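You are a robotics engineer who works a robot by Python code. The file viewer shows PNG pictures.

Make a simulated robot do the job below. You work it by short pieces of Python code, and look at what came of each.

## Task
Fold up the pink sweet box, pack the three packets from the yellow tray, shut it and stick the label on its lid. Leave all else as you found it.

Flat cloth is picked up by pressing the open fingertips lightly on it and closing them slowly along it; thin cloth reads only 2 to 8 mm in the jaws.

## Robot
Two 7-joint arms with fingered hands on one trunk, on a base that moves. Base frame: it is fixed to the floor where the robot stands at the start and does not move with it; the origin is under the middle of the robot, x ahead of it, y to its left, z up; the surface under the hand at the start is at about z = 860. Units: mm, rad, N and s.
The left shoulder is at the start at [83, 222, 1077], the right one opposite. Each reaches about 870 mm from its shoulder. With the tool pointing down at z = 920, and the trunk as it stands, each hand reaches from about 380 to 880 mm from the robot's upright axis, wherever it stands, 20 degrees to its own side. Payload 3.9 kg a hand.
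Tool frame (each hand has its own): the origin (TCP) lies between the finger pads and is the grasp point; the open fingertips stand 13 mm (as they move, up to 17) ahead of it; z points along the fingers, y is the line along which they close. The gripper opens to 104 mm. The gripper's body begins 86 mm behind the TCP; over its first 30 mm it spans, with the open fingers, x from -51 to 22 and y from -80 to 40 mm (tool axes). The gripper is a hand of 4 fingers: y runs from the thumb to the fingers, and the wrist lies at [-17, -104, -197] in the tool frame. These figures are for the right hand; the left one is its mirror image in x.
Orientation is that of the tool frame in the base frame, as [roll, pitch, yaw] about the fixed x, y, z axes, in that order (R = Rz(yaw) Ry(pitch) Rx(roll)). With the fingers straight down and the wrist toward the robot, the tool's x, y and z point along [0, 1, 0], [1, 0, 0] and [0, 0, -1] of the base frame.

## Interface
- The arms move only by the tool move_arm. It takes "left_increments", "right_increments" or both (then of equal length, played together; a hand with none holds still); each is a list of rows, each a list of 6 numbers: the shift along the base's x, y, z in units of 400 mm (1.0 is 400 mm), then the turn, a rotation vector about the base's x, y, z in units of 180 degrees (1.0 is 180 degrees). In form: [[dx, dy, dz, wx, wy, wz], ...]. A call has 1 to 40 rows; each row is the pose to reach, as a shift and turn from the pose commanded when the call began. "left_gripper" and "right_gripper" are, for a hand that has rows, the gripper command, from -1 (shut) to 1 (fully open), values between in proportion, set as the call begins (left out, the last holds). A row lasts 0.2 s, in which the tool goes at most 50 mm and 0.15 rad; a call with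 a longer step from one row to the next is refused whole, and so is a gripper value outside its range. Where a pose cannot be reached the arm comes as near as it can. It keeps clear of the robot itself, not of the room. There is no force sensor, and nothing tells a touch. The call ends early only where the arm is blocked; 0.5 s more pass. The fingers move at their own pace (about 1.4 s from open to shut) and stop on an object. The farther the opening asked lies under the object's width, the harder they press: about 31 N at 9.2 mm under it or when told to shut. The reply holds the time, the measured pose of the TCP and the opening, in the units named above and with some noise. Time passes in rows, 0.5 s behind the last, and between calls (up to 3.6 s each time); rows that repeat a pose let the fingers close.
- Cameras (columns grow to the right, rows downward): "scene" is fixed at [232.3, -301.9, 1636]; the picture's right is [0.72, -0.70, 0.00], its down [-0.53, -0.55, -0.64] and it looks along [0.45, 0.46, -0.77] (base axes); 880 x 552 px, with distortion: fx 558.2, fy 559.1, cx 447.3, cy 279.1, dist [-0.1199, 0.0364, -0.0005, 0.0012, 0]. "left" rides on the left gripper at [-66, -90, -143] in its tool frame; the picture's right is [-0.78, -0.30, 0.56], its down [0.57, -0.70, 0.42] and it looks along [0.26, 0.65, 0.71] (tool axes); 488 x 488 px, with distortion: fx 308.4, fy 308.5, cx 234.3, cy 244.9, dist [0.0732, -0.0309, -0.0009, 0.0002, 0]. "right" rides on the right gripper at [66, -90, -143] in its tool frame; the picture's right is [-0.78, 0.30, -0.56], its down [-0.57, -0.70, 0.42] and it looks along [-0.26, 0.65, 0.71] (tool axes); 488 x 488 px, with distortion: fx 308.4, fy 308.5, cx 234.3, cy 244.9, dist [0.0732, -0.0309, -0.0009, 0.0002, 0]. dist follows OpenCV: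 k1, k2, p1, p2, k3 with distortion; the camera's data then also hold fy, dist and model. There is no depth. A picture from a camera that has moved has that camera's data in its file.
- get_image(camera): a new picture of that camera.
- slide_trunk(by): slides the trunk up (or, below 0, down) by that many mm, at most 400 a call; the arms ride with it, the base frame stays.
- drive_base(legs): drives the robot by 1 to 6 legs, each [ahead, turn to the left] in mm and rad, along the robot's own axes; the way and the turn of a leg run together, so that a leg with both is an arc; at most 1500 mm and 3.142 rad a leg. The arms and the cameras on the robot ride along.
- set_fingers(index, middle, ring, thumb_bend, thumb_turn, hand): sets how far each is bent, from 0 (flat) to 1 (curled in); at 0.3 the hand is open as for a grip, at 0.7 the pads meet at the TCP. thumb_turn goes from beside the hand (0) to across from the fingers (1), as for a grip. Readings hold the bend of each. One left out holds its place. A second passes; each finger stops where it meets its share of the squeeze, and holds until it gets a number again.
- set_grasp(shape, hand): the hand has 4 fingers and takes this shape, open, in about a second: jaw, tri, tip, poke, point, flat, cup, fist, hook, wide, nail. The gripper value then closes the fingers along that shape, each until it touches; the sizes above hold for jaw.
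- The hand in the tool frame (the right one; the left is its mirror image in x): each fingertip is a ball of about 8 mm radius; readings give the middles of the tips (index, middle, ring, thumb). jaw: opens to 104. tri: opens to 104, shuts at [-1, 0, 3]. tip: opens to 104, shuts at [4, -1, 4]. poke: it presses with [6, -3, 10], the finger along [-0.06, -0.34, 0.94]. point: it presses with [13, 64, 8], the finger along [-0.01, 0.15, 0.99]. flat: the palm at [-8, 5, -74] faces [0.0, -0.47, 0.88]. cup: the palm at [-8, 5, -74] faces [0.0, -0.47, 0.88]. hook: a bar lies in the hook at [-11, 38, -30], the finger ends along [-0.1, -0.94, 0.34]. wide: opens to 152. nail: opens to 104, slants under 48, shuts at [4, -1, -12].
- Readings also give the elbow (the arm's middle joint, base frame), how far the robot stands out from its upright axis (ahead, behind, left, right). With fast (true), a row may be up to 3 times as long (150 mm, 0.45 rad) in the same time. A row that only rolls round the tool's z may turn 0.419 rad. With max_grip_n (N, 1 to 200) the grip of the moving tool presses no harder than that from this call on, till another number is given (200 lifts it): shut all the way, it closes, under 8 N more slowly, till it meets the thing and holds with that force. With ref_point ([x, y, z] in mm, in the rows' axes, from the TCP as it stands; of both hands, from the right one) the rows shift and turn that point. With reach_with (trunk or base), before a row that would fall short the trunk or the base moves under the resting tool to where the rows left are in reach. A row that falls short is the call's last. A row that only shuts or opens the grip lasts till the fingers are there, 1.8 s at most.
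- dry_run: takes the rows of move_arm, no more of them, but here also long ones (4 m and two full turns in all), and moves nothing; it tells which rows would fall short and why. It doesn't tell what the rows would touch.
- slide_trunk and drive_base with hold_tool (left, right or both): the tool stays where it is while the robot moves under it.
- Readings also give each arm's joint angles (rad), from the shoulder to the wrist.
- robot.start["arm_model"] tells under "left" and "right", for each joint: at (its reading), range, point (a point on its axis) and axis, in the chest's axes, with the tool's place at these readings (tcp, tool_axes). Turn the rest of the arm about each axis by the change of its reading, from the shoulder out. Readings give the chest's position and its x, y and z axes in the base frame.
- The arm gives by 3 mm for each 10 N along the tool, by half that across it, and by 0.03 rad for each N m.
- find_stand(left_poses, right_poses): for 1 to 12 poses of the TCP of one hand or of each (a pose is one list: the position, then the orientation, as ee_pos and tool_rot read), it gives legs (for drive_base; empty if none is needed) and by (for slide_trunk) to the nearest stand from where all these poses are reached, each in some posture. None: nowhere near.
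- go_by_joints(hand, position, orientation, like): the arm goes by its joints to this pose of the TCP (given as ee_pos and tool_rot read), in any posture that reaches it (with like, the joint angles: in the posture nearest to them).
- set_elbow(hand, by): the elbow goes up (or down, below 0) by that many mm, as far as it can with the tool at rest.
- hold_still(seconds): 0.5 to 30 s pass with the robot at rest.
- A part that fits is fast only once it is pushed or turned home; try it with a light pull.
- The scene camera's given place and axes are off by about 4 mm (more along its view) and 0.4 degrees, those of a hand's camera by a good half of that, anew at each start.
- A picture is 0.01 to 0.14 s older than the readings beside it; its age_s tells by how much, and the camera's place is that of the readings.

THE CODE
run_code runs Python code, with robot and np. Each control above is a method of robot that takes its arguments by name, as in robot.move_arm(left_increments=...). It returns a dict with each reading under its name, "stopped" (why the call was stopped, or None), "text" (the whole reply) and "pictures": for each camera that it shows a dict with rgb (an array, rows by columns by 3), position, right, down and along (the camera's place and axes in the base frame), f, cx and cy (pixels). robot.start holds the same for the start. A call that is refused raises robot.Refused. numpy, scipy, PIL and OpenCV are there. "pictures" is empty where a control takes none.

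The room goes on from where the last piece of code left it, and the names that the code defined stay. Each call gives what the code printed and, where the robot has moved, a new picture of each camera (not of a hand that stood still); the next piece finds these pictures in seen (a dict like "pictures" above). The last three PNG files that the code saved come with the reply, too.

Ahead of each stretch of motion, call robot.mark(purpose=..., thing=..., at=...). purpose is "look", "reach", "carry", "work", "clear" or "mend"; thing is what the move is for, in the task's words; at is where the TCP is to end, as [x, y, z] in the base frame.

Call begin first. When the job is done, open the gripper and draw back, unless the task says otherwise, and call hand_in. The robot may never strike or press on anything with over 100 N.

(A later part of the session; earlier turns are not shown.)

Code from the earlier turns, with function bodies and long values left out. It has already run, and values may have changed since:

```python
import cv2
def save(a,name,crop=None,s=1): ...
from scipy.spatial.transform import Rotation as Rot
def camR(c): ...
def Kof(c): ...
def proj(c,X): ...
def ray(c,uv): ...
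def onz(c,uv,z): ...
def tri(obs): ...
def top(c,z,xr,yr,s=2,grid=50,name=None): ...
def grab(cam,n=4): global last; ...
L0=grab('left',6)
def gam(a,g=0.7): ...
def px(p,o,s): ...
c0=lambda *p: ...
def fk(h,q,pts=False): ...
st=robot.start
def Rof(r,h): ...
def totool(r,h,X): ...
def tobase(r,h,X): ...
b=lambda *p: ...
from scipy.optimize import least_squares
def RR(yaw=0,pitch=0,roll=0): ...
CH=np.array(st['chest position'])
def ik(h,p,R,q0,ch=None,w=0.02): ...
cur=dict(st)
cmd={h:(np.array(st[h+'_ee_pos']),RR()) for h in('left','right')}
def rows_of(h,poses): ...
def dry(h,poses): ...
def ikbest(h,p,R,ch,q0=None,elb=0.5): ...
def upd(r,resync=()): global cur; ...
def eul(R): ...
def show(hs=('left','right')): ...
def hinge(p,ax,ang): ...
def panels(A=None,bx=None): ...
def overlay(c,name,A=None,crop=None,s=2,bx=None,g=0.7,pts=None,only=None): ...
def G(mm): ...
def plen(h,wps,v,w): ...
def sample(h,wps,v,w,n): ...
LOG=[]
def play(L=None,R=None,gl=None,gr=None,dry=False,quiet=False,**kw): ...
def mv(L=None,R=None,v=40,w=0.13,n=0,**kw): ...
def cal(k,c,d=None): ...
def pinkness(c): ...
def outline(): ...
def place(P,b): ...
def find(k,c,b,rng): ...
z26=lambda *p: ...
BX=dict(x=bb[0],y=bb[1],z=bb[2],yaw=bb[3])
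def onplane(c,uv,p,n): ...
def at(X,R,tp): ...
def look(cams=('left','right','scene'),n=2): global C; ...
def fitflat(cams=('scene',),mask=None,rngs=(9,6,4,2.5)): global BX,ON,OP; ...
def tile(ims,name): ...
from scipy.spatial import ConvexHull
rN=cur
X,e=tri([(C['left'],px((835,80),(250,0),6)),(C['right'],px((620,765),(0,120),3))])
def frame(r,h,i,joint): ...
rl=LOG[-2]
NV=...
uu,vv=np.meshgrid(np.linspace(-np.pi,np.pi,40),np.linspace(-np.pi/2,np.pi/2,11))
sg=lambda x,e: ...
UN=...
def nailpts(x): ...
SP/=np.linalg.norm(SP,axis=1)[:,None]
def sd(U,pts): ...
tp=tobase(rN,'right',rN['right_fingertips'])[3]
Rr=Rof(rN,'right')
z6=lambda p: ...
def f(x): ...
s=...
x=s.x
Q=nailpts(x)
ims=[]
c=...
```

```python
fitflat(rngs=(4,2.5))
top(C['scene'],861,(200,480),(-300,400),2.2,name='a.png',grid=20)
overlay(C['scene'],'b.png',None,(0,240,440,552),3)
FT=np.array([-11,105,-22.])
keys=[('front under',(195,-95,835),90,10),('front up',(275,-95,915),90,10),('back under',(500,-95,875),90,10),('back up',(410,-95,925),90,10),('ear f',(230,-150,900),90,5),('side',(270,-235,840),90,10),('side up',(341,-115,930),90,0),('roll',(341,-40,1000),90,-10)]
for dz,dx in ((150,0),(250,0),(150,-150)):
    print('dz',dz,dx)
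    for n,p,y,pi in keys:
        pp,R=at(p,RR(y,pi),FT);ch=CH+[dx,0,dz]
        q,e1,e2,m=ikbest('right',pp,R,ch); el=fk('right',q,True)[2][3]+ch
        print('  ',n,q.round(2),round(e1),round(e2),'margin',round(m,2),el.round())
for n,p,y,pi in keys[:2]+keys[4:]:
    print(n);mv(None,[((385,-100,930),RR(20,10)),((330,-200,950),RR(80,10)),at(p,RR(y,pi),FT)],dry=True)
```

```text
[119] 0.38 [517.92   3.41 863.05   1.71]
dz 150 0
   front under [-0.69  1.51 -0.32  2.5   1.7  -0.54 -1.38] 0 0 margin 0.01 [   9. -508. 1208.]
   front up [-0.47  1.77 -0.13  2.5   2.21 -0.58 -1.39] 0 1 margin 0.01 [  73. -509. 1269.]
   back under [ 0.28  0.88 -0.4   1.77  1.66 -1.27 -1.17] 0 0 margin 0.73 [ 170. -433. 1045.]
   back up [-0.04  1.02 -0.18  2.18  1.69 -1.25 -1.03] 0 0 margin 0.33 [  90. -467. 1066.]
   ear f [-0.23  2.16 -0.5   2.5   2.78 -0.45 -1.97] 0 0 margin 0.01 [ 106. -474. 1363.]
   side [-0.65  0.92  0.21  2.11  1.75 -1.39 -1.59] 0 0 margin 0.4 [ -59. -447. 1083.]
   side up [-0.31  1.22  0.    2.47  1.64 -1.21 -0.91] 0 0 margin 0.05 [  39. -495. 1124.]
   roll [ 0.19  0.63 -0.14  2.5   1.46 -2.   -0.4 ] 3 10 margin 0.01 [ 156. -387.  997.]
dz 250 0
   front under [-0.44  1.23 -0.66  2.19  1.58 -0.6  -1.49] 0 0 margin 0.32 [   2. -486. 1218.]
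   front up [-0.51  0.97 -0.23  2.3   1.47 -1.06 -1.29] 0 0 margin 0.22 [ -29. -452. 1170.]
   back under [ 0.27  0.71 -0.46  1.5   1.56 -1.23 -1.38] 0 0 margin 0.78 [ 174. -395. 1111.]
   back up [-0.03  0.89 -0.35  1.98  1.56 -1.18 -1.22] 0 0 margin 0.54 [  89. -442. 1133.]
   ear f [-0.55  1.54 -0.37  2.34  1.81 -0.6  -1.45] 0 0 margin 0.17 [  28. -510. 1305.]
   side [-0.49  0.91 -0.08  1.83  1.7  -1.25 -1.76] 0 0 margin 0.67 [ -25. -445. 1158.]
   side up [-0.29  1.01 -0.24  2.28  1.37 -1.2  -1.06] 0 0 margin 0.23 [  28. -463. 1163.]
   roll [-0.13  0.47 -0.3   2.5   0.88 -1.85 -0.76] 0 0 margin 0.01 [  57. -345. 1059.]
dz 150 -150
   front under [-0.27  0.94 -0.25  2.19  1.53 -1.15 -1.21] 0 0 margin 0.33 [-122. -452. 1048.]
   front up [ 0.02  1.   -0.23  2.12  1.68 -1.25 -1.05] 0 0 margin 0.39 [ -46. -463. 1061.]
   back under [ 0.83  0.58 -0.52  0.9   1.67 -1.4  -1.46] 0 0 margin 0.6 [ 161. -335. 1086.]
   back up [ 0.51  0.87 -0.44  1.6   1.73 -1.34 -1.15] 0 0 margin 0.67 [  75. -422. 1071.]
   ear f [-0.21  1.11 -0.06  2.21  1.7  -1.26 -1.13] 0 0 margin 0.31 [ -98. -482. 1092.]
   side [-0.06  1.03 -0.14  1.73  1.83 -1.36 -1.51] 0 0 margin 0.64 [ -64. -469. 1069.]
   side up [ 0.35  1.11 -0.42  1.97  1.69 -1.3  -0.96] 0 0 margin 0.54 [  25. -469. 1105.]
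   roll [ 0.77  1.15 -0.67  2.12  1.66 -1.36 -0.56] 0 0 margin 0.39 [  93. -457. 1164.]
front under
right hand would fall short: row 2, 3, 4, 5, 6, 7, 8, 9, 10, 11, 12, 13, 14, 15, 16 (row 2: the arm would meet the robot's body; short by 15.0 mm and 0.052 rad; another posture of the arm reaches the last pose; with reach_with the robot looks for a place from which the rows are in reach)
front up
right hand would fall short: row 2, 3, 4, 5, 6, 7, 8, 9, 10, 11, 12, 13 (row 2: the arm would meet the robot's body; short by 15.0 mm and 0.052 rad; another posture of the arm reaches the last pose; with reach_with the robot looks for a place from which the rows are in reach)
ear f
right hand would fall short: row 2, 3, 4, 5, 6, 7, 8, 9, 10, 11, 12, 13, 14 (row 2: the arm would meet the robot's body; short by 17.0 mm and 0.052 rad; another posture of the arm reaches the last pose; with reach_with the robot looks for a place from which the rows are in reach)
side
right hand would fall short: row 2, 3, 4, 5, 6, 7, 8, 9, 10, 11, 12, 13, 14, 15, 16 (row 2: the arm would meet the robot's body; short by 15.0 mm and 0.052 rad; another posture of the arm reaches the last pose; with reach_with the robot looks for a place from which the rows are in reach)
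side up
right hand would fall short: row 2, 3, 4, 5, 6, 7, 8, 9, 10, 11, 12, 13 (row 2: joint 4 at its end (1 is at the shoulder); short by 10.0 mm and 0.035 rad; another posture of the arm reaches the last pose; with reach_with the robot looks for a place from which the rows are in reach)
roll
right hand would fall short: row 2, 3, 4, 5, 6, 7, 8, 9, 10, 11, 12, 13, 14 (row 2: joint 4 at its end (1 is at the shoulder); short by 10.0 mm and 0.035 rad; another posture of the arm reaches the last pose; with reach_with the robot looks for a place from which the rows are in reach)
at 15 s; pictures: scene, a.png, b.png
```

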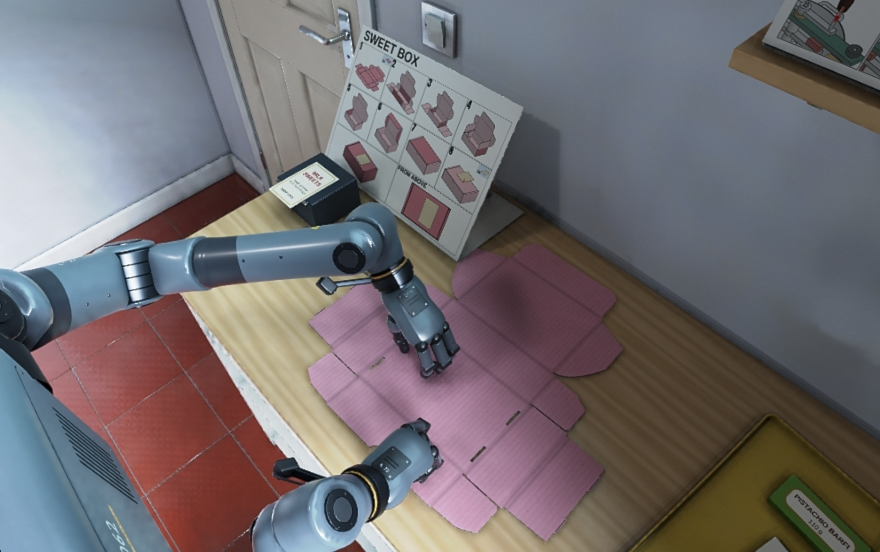

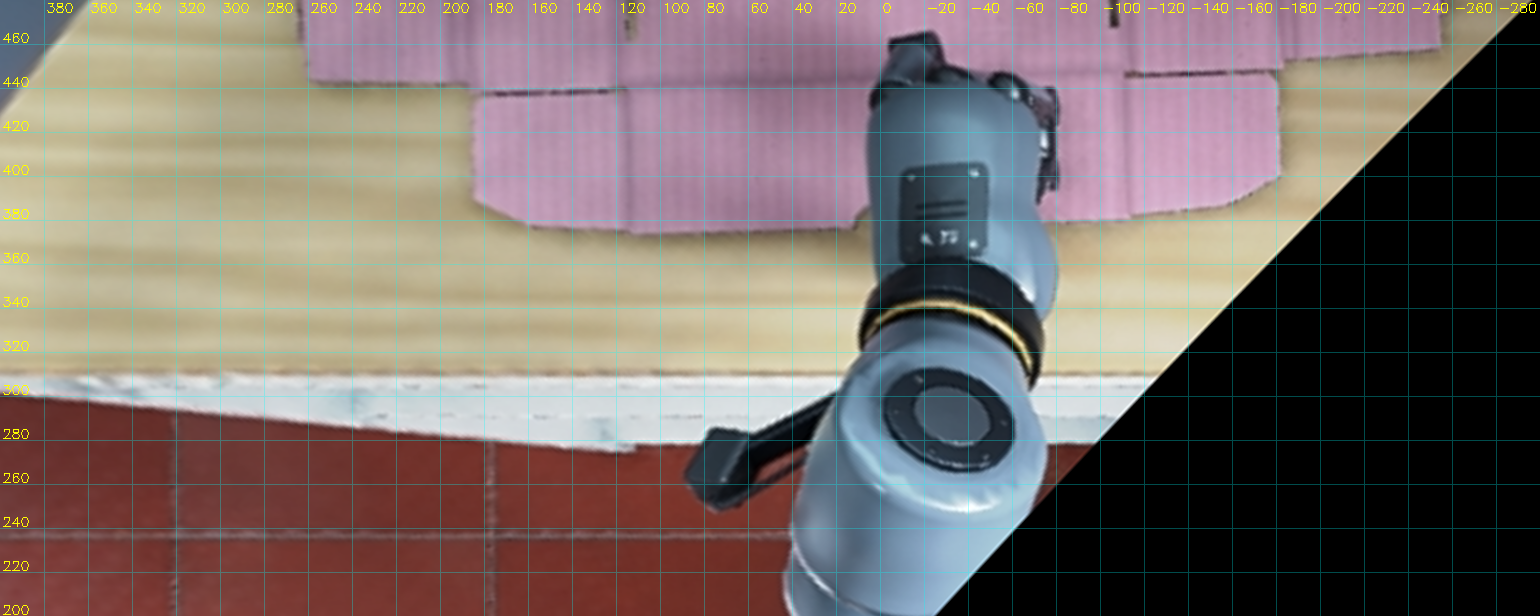

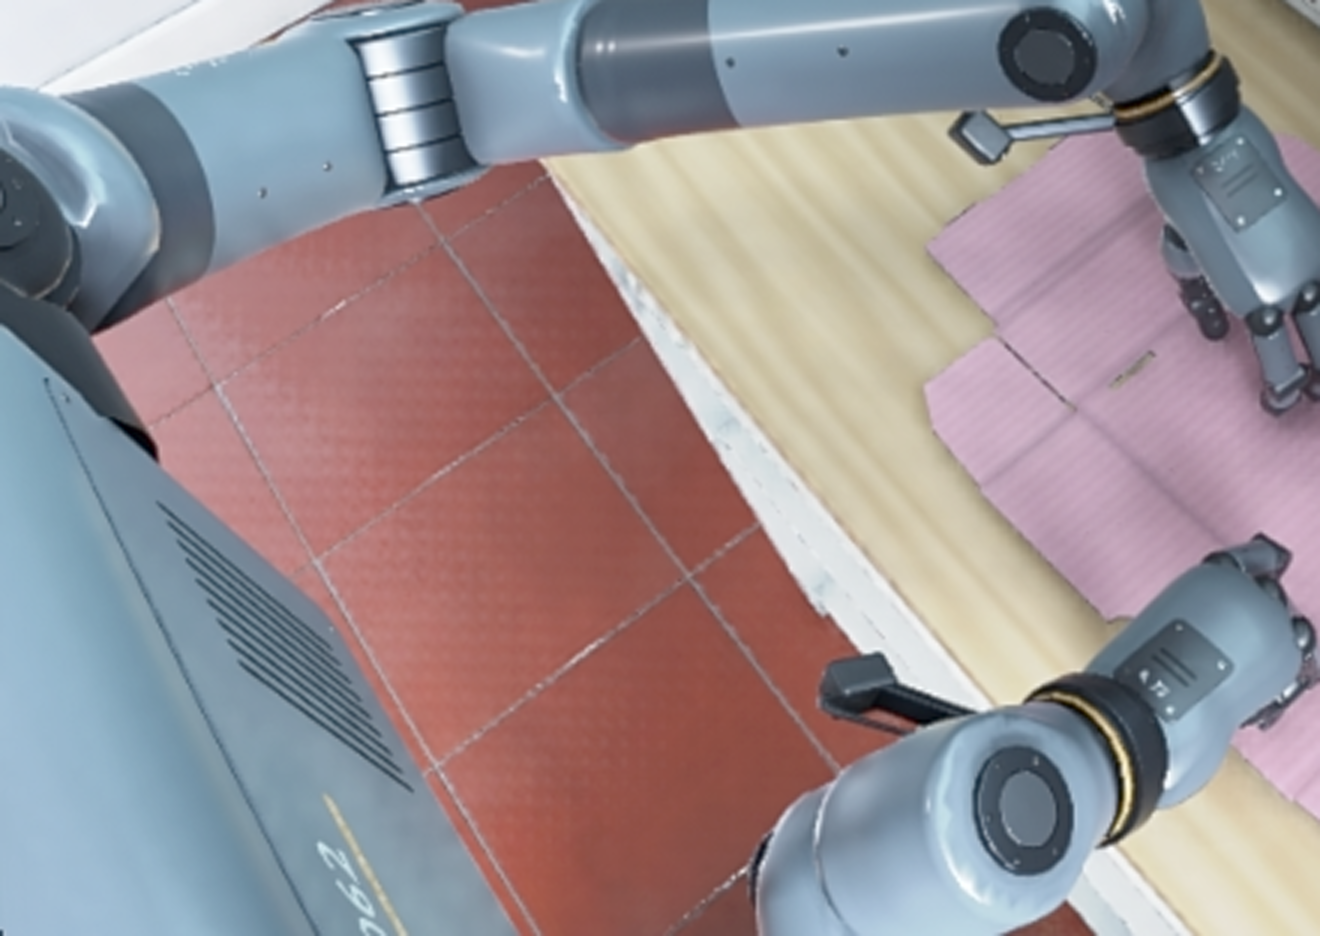

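```python
robot.mark(purpose='carry',thing='pink sweet box blank, drawn over the table edge',at=[347,70,872])
p0={h:np.array(cur[h+'_ee_pos']) for h in cmd};b0=np.array(cur['robot x, y, heading'])
r=robot.drive_base(legs=[[-178,0]]);upd(r);print(r['text'])
```

```text
t: 17.2
left_ee_pos: [347.5, 70.7, 876.6]
left_tool_rot: [3.14, -0.002, 0.001]
left_finger_gap: 41.2
left_shape: jaw
left_bend: [0.55, 0.55, 0.55, 0.53, 1.0]
left_fingertips: [[-7.9, 26.5, 4.1], [11.3, 28.5, 3.9], [32.3, 28.4, 0.8], [-1.0, -29.3, 3.0]]
left_joint angles: [0.59, 0.698, -0.665, 1.791, 1.36, -1.281, -0.754]
left_elbow: [73.9, 377.5, 1051.3]
right_ee_pos: [224.0, -55.0, 871.4]
right_tool_rot: [2.914, 0.002, 1.662]
right_finger_gap: 30.1
right_shape: nail
right_bend: [0.71, 0.93, 0.95, 0.5, 1.0]
right_fingertips: [[9.1, 21.1, -12.0], [-10.6, -3.5, -45.9], [-29.4, -6.8, -53.8], [1.0, -24.0, -13.3]]
right_joint angles: [-0.152, 0.497, -0.955, 2.281, -0.545, -1.253, 0.972]
right_elbow: [-138.0, -342.8, 958.0]
trunk travel left (down, up): [-675.0, 265.0]
robot x, y, heading: [-174.1, 1.9, 0.005]
stands out: [588.0, 235.0, 455.0, 414.0]
chest position: [-178.9, 0.5, 1222.5]
chest axes: [[1.0, 0.0027, 0.001], [-0.0027, 1.0, -0.0001], [-0.001, 0.0001, 1.0]]
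at 17 s; pictures: scene, right, left
```

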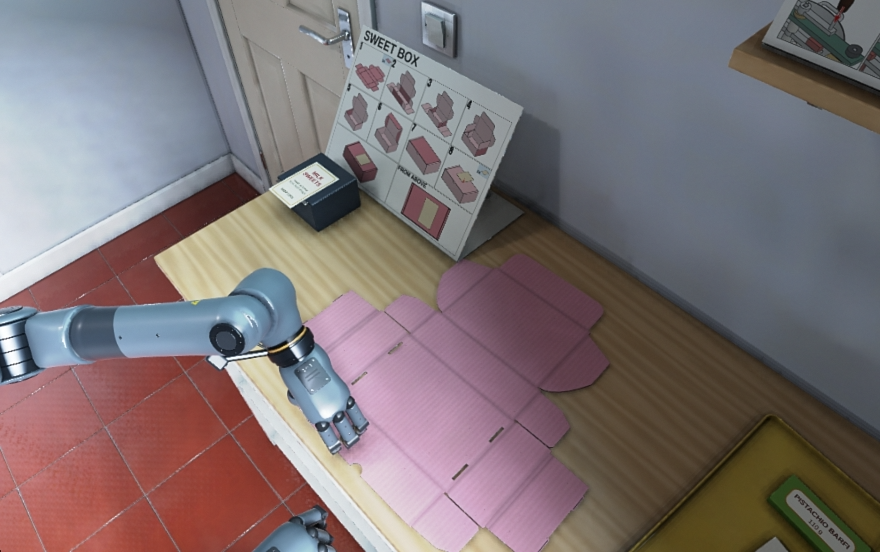

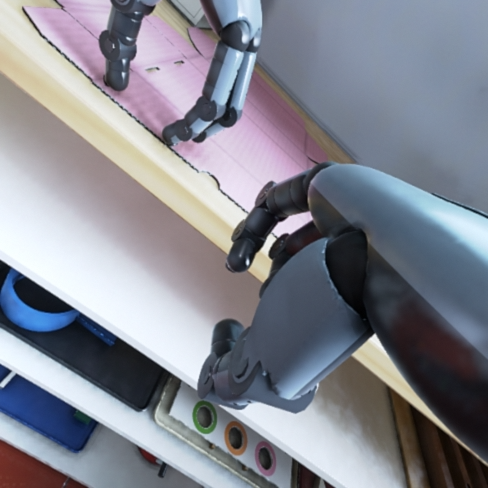

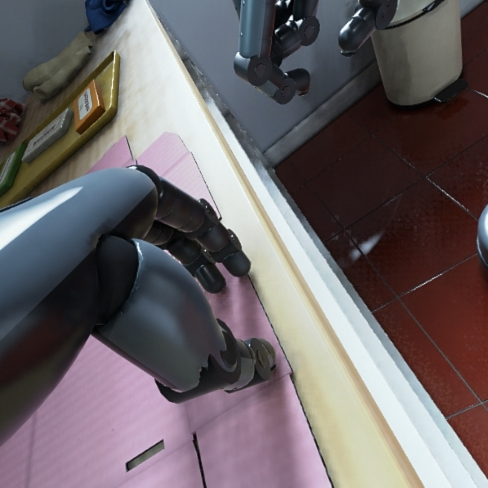

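```python
d=np.array(cur['chest position'])-np.array(LOG[-1]['chest position']);print(d)
r=robot.dry_run(left_increments=[[0,0,0,0,0,0]],right_increments=[[0,0,0,0,0,0]]);print(r['text'])
look()
BX['x']-=42;fitflat(rngs=(12,9,6,4,2.5))
overlay(C['scene'],'a.png',{},(270,230,650,552),3.5)
print(tobase(cur,'left',cur['left_fingertips']).round(1),tobase(cur,'right',cur['right_fingertips']).round(1))
```

```text
[-177.4    1.8    1.4]
every row is in reach
left fingertips at the last pose, as now bent (base frame): [[338.0, 44.0, 871.0], [358.0, 43.0, 871.0], [379.0, 43.0, 875.0], [346.0, 100.0, 872.0]]
right fingertips at the last pose, as now bent (base frame): [[241.0, -43.0, 888.0], [211.0, -66.0, 915.0], [208.0, -85.0, 922.0], [198.0, -55.0, 878.0]]
[109] 0.48 [480.25   3.1  863.05   1.76]
[[339.6  44.2 872.5]
 [358.8  42.2 872.8]
 [379.8  42.3 875.9]
 [346.5 100.  873.6]] [[240.9 -44.3 887.8]
 [211.2 -66.7 915.3]
 [208.  -85.9 922.3]
 [197.6 -56.4 878.9]]
at 17 s; pictures: scene, a.png
```

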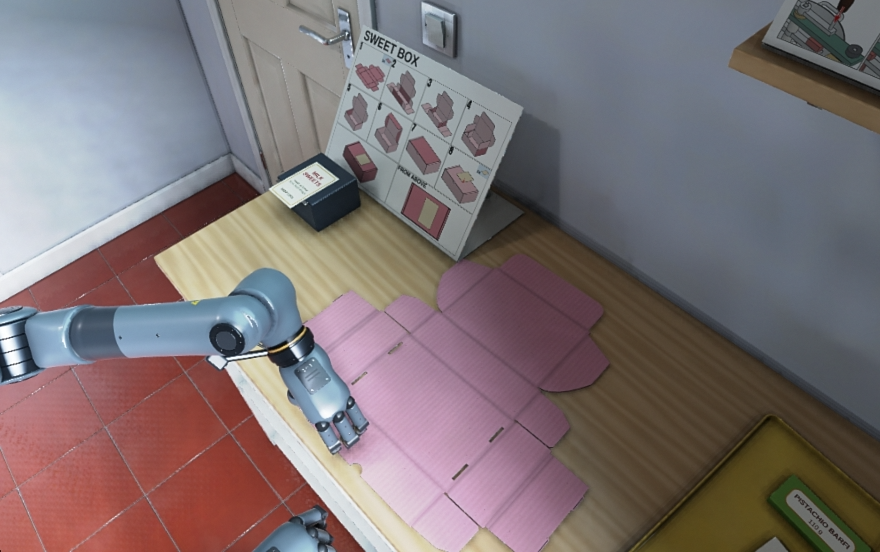

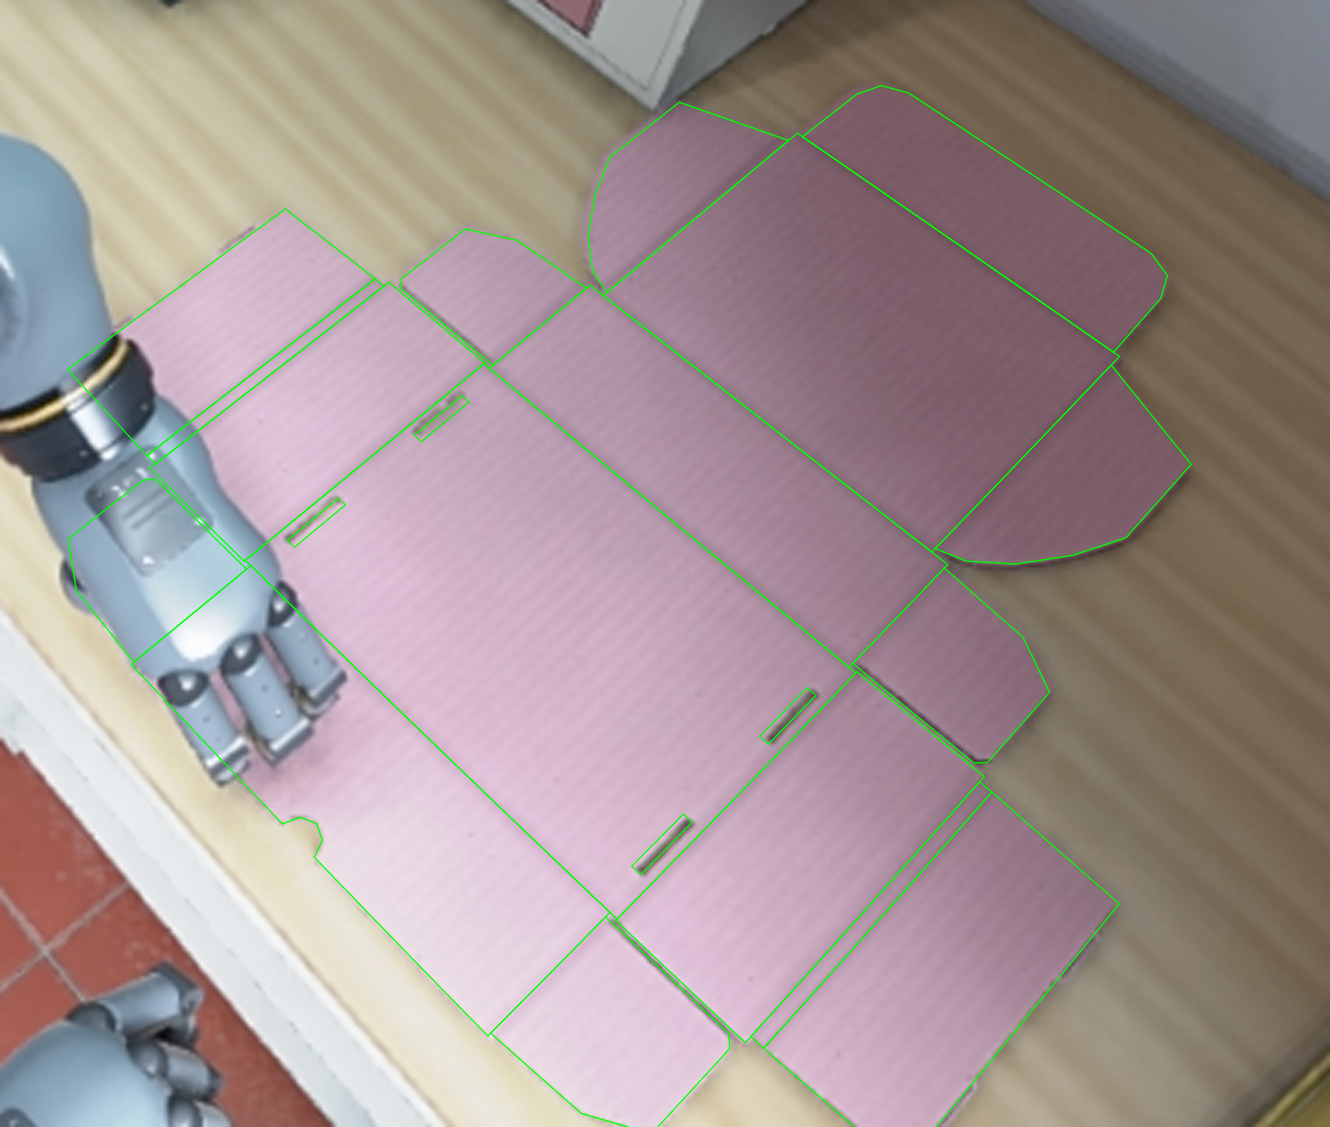

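```python
import re,ast
def resync(hs=('left','right'),keepR=True):
    for h in hs:
        t=robot.dry_run(**{h+'_increments':[[0]*6]})['text'];T=np.array(ast.literal_eval(re.search(r'\(base frame\): (\[\[.*\]\])',t).group(1)))
        Rm=Rof(cur,h);R=cmd[h][1] if keepR and Rot.from_matrix(Rm@cmd[h][1].T).magnitude()<0.008 else Rm
        p=(T-np.array(cur[h+'_fingertips'])@R.T).mean(0);cmd[h]=(p,R);print('resync',h,p.round(1),cur[h+'_ee_pos'])
resync()
robot.mark(purpose='reach',thing='front wall of the pink sweet box',at=[183,-190,835])
r=robot.set_grasp(shape='flat',hand='right');upd(r);show()
look(('left','right'))
overlay(C['left'],'a.png',None,None,2,g=0.6,pts=tobase(cur,'right',cur['right_fingertips']))
```

```text
resync left [346.6  71.  875.2] [347.5, 70.7, 876.6]
resync right [224.1 -53.9 871. ] [224.0, -55.0, 871.4]
t 18.1 stopped None chest [-176.7, -0.1, 1223.0]
left [347.6, 70.6, 875.5] err [ 1.  -0.4  0.3] [-0.001 -0.     0.002] gap 40.4 jaw q [0.59, 0.7, -0.67, 1.79, 1.36, -1.28, -0.75]
    tips [[-7.9, 26.5, 4.1], [11.3, 28.5, 3.9], [32.3, 28.4, 0.8], [0.0, -29.4, 3.5]] bend [0.55, 0.55, 0.55, 0.53, 1.0]
    base [[339.8, 44.1, 871.4], [359.0, 42.1, 871.6], [380.0, 42.3, 874.7], [347.5, 100.0, 872.0]]
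right [224.6, -53.4, 872.1] err [0.5 0.5 1.1] [-0.002 -0.001  0.004] gap 96.0 flat q [-0.15, 0.5, -0.96, 2.28, -0.55, -1.25, 0.97]
    tips [[15.3, 90.8, -20.2], [-11.0, 102.4, -15.9], [-38.2, 91.8, -17.6], [47.3, 51.8, -44.1]] bend [0.05, 0.03, 0.05, 0.76, 0.07]
    base [[306.8, -30.4, 912.2], [321.4, -55.5, 910.7], [313.2, -83.6, 910.0], [260.6, -2.5, 926.7]]
at 18 s; pictures: scene, right, a.png
```

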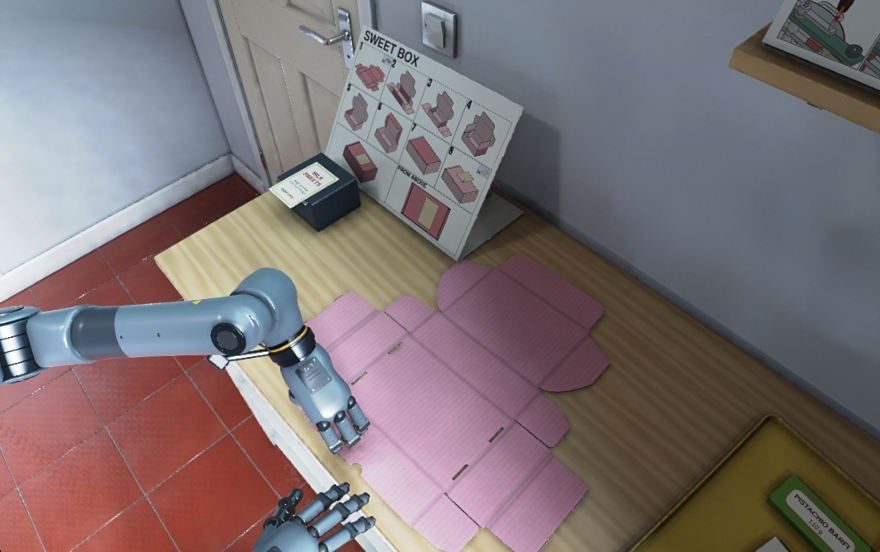

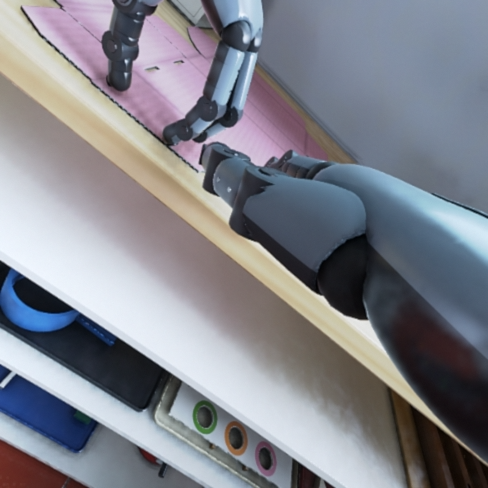

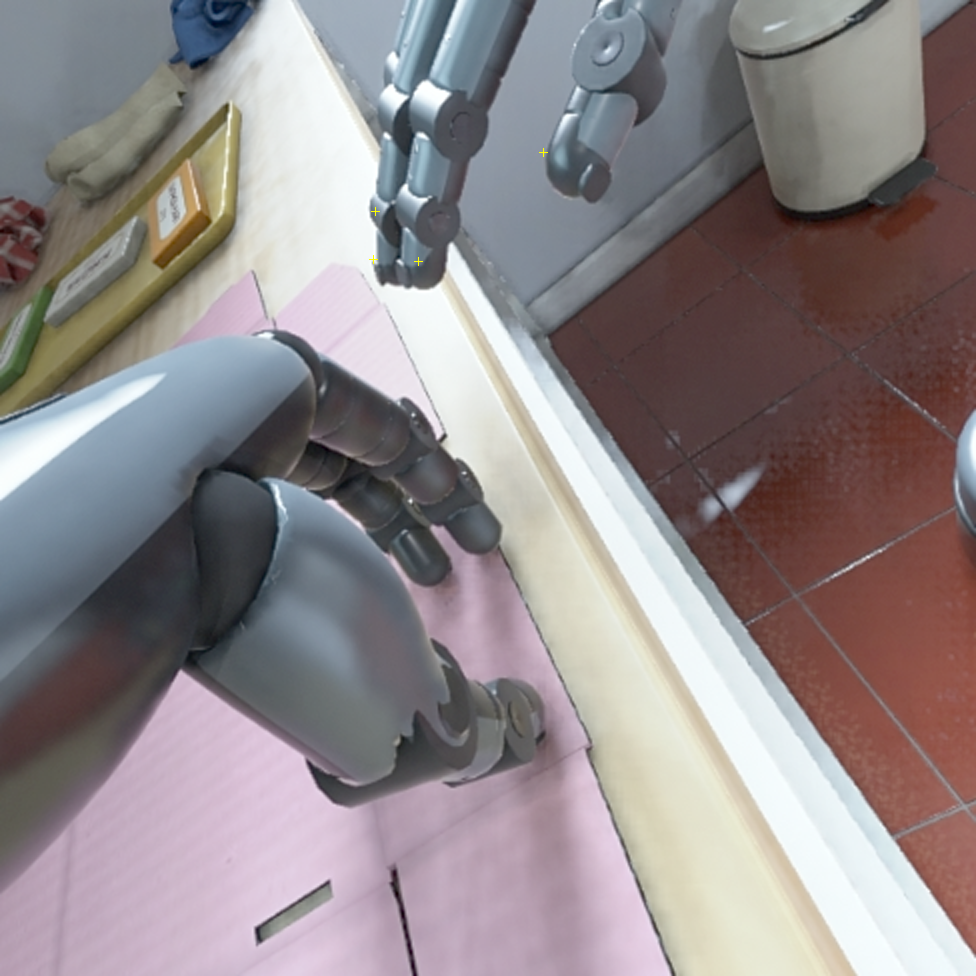

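```python
RING=np.array([-38.2,91.8,-17.6]);IDX=np.array([15.3,90.8,-20.2]);MID=np.array([-11,102.4,-15.9])
def B(u,v,z=0):
    t=np.radians(BX['yaw']);return np.array([BX['x']+u*np.cos(t)-v*np.sin(t),BX['y']+u*np.sin(t)+v*np.cos(t),BX['z']+z])
Rh=RR(-90+BX['yaw'],1.3);pl=B(8,40)
Lw=[((355,69,893),RR(-90,0)),((pl[0]-15,pl[1]+3,897),Rh),((pl[0],pl[1],888),Rh)]
Rw=[at((280,-85,905),RR(25,18),RING),at((240,-85,875),RR(50,28),RING),at((218,-82,828),RR(70,35),RING)]
Lr=sample('left',Lw,30,.13,8)+[((pl[0],pl[1],z),Rh) for z in (879,874,871)];Rr_=sample('right',Rw,40,.13,11)
if play(Lr,Rr_,dry=True):
    robot.mark(purpose='mend',thing='pink sweet box blank, a new hold on its base',at=list(Lr[-1][0]))
    play(Lr,Rr_,gl=104)
```

```text
every row is in reach
t 20.8 stopped None chest [-179.7, -0.7, 1220.1]
left [487.1, 43.8, 873.8] err [0.1 0.5 2.8] [-0.009 -0.006  0.003] gap 96.0 jaw q [1.0, 0.36, -0.67, 0.94, 1.45, -1.28, -1.09]
    tips [[-12.5, 58.2, 3.1], [10.8, 59.9, 4.2], [34.3, 59.6, 1.1], [0.3, -59.8, 1.6]] bend [0.31, 0.3, 0.3, 0.36, 0.98]
    base [[476.6, -14.9, 872.5], [499.9, -15.8, 871.6], [523.4, -14.6, 874.8], [485.4, 103.5, 870.3]]
right [158.6, -129.2, 762.7] err [-1.2  0.9  1.8] [ 0.003 -0.005  0.006] gap 96.0 flat q [-0.22, 1.04, -0.8, 1.77, -0.43, 0.61, 0.77]
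    tips [[16.2, 95.2, -24.1], [-10.9, 106.0, -19.3], [-39.2, 97.2, -22.7], [42.1, 55.7, -46.9]] bend [0.0, 0.0, 0.0, 0.33, 0.0]
    base [[164.5, -63.6, 837.3], [193.9, -61.7, 839.7], [217.5, -79.9, 837.5], [124.9, -97.6, 833.0]]
at 21 s; pictures: scene, right, left
```

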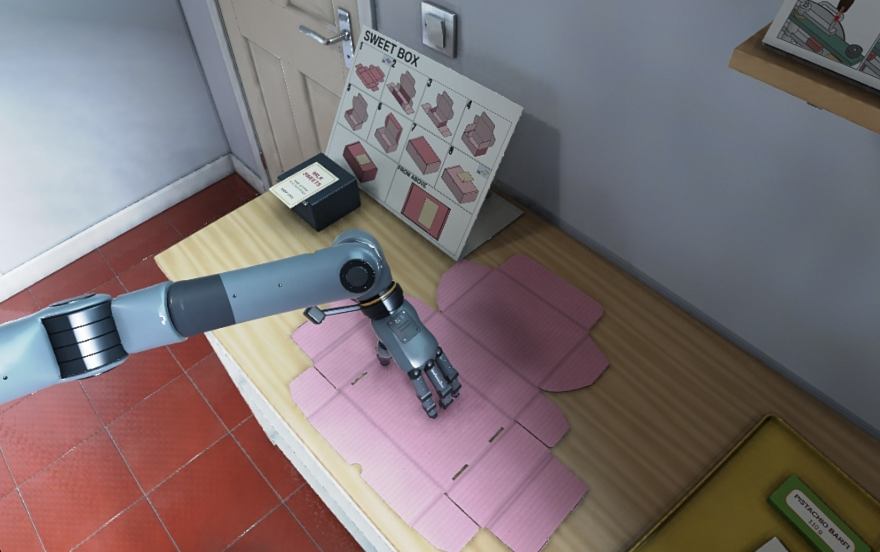

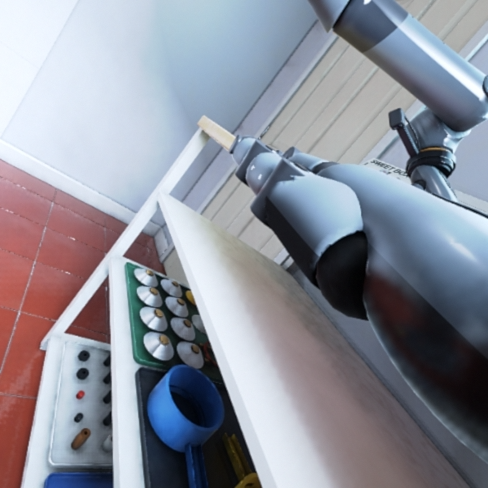

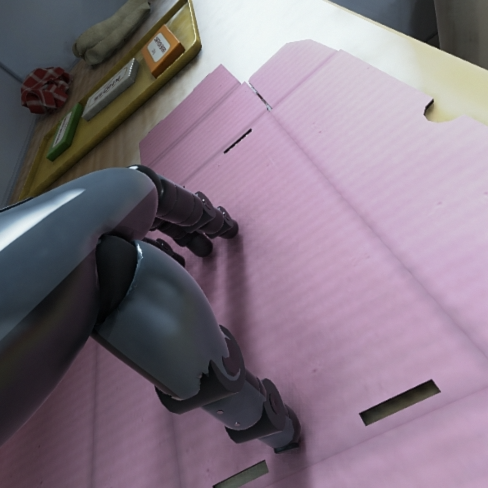

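```python
RING=np.array([-39.2,97.2,-22.7]);IDX=np.array([16.2,95.2,-24.1]);MID=np.array([-10.9,106,-19.3])
Rh=RR(-90,1.3);tg=np.array([339+8,43,871.])
p0=cmd['left'][0];R0_=cmd['left'][1];fr=[.04,.14,.3,.5,.7,.86,.96,1]
Lr=[(p0+(tg-p0)*t,RR(-90+1.76*(1-t),1.3)) for t in fr]
robot.mark(purpose='carry',thing='pink sweet box blank, drawn over the table edge',at=list(tg))
play(Lr,sample('right',[at((218,-82,830),RR(70,35),RING)],5,.1,2))
look(('scene','left'))
BX['x']=339;BX['yaw']=0;fitflat(rngs=(12,9,6,4,2.5))
overlay(C['scene'],'a.png',{},(180,260,600,552),3.2)
overlay(C['left'],'b.png',{},None,2.2)
```

```text
t 22.9 stopped None chest [-177.2, -1.1, 1221.7]
left [350.7, 42.9, 873.9] err [ 3.7 -0.1  2.9] [-0.006 -0.007  0.006] gap 93.6 jaw q [0.61, 0.64, -0.69, 1.77, 1.33, -1.25, -0.73]
    tips [[-12.5, 58.2, 3.1], [11.0, 59.3, 3.2], [34.3, 59.6, 1.1], [0.0, -56.9, 1.4]] bend [0.31, 0.31, 0.3, 0.38, 0.98]
    base [[338.6, -15.4, 872.4], [362.1, -16.4, 872.5], [385.4, -16.5, 874.7], [350.4, 99.7, 870.9]]
right [159.2, -129.4, 755.9] err [0.8 1.8 0.2] [ 0.    -0.001  0.003] gap 96.0 flat q [-0.22, 1.03, -0.8, 1.75, -0.43, 0.61, 0.76]
    tips [[16.2, 95.2, -24.1], [-10.9, 106.0, -19.3], [-39.2, 97.2, -22.7], [42.1, 55.7, -46.9]] bend [0.0, 0.0, 0.0, 0.33, 0.0]
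    base [[165.6, -63.6, 830.3], [195.0, -61.8, 832.6], [218.6, -80.0, 830.3], [125.8, -97.5, 826.2]]
[15] 0.37 [ 3.4880e+02 -1.3870e+01  8.6305e+02 -1.0000e-02]
at 23 s; pictures: scene, right, left, a.png, b.png
```

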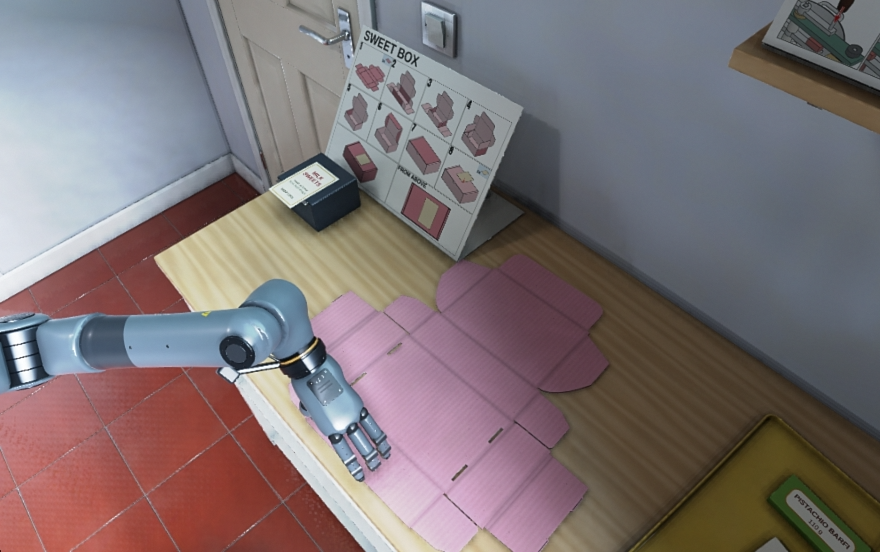

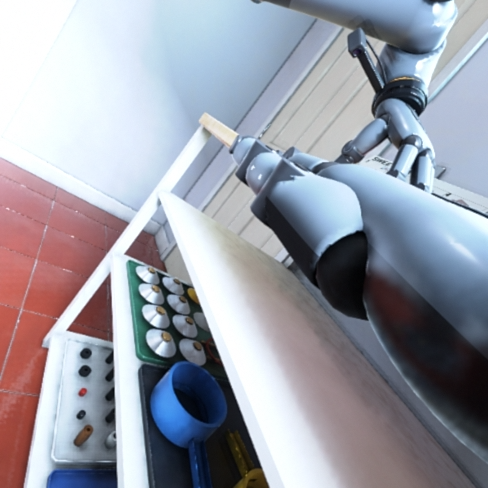

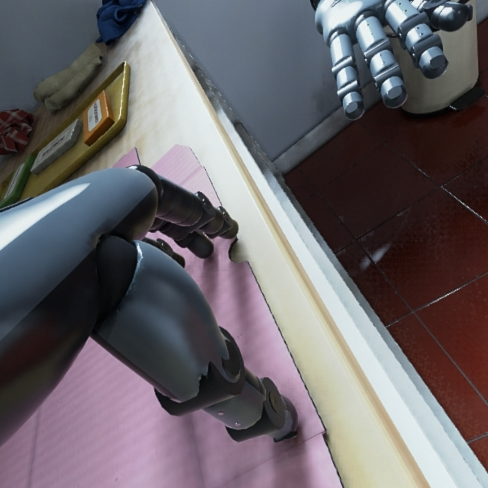

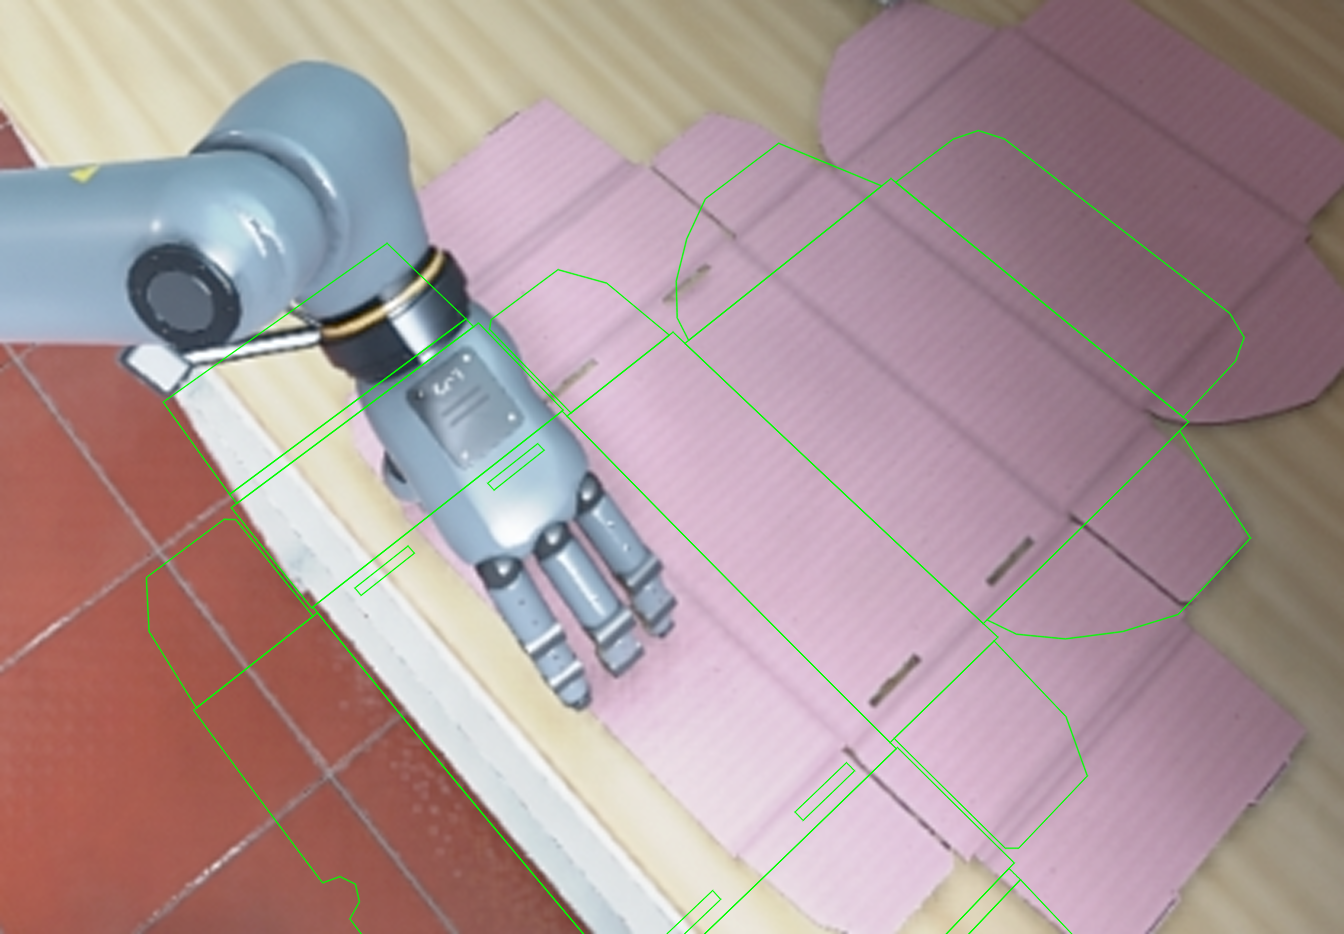

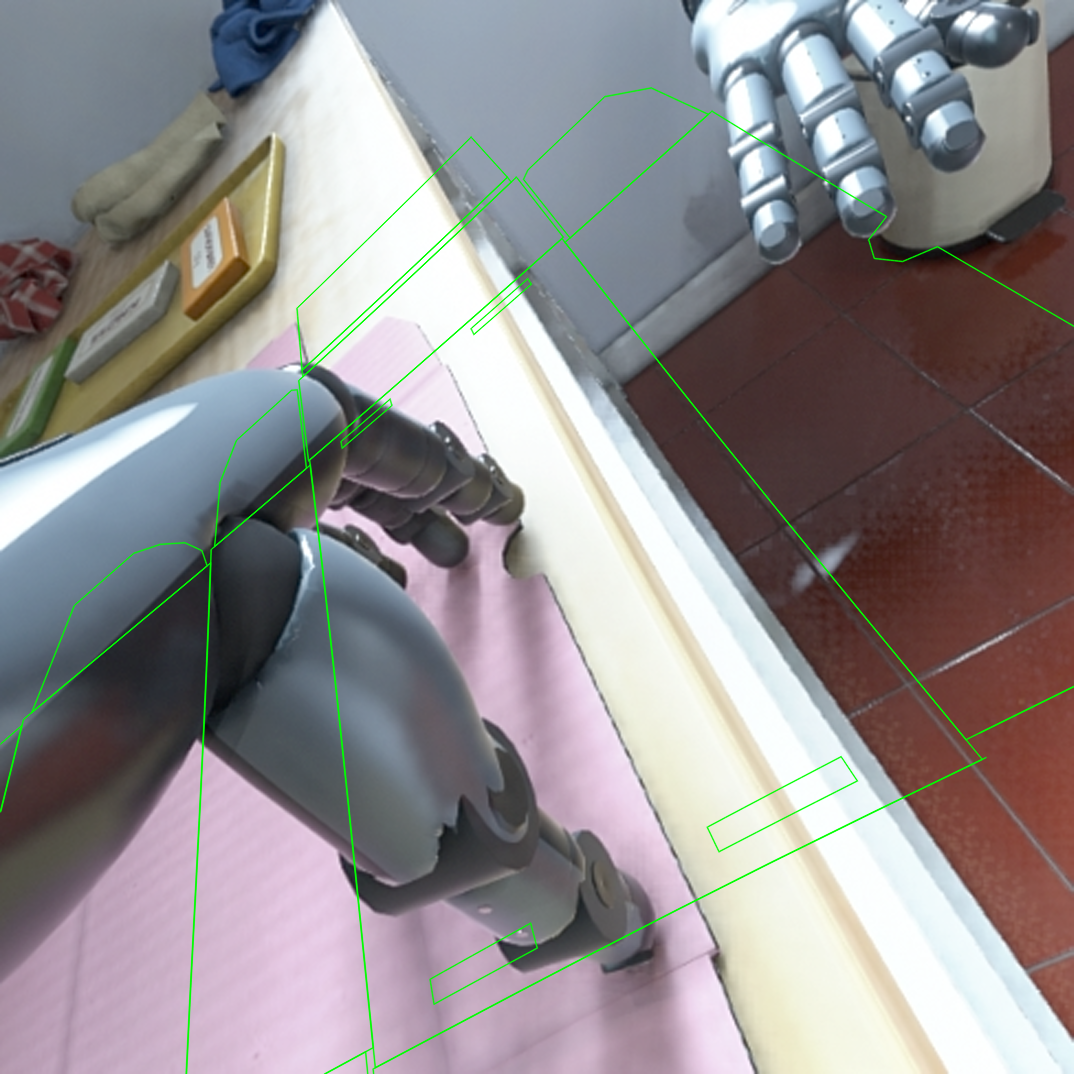

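```python
BX.update(x=480.25,y=3.1,yaw=1.76);fitflat(rngs=(4,2.5))
robot.mark(purpose='mend',thing='pink sweet box blank, a hold with the pads',at=[488,23,858])
pl=B(8,20);Rh=RR(-90+BX['yaw'],0)
mv([((356,42,890),RR(-90,1)),((pl[0],pl[1],890),Rh)],v=30,quiet=True)
r=robot.set_grasp(shape='wide',hand='left');upd(r);show(['left'])
```

```text
[112] 0.49 [478.57   3.09 863.05   1.85]
t 26.2 stopped None chest [-176.8, -1.1, 1221.6]
left [486.9, 22.1, 889.2] err [ 1.  -1.2 -0.8] [-0.007 -0.001 -0.001] gap 149.9 wide q [1.04, 0.35, -0.69, 0.96, 1.43, -1.29, -1.02]
    tips [[-14.4, 82.0, -13.7], [10.8, 81.0, -11.3], [37.1, 81.4, -15.3], [0.9, -84.0, -13.6]] bend [0.14, 0.17, 0.15, 0.0, 0.96]
    base [[475.0, -60.2, 903.4], [500.2, -58.5, 901.0], [526.5, -58.0, 905.1], [485.2, 106.2, 902.2]]
at 26 s; pictures: scene, left
```

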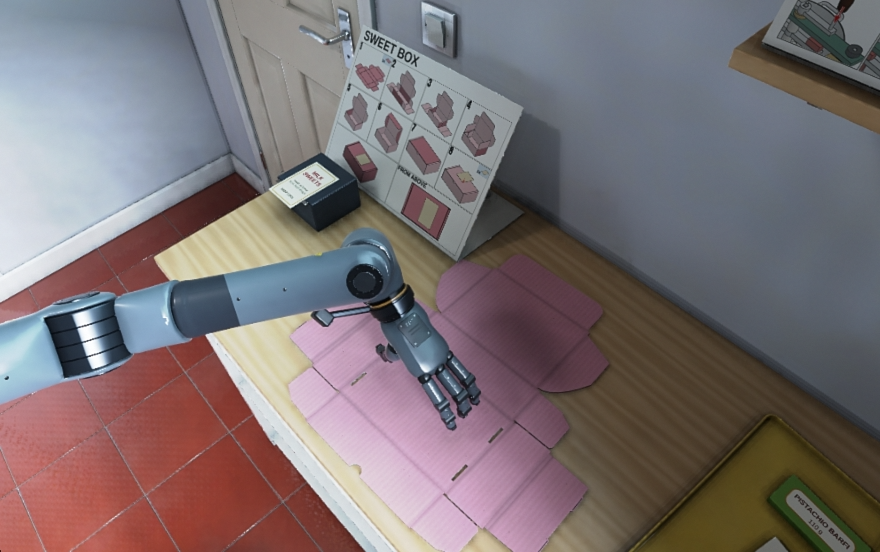

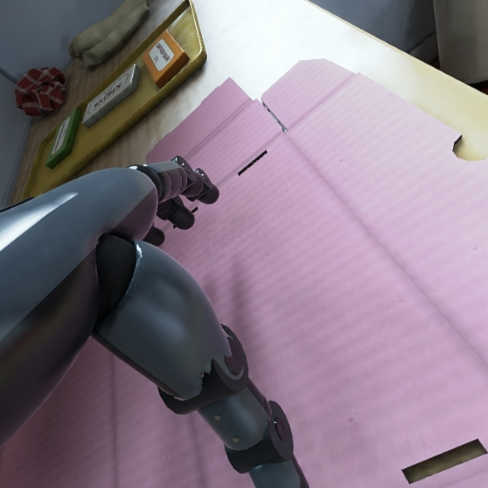

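```python
pl=B(8,18);Rh=RR(-90+BX['yaw'],0.5)
robot.mark(purpose='carry',thing='pink sweet box blank, drawn over the table edge',at=[347,21,855])
play([((pl[0],pl[1],z),Rh) for z in (874,863,858,855,855)]+[((pl[0]-d,pl[1],855),Rh) for d in (3,9,17,25)])
look(('scene','left'))
b0=dict(BX);BX['x']-=12;fitflat(rngs=(14,9,6,4,2.5))
overlay(C['left'],'b.png',{},None,2.2)
```

```text
t 28.6 stopped None chest [-177.0, -1.3, 1221.6]
left [461.4, 18.6, 855.8] err [ 0.4 -2.7  0.8] [-0.001 -0.002 -0.002] gap 151.8 wide q [0.92, 0.37, -0.7, 1.1, 1.38, -1.24, -0.98]
    tips [[-14.6, 83.4, -14.4], [11.0, 82.7, -13.8], [36.5, 82.8, -15.9], [0.8, -83.7, -14.7]] bend [0.14, 0.16, 0.13, 0.0, 0.96]
    base [[449.3, -65.1, 871.0], [474.8, -63.6, 870.4], [500.3, -62.9, 872.6], [459.7, 102.4, 869.7]]
[119] 0.49 [478.26   3.09 863.05   1.89]
at 29 s; pictures: scene, left, b.png
```

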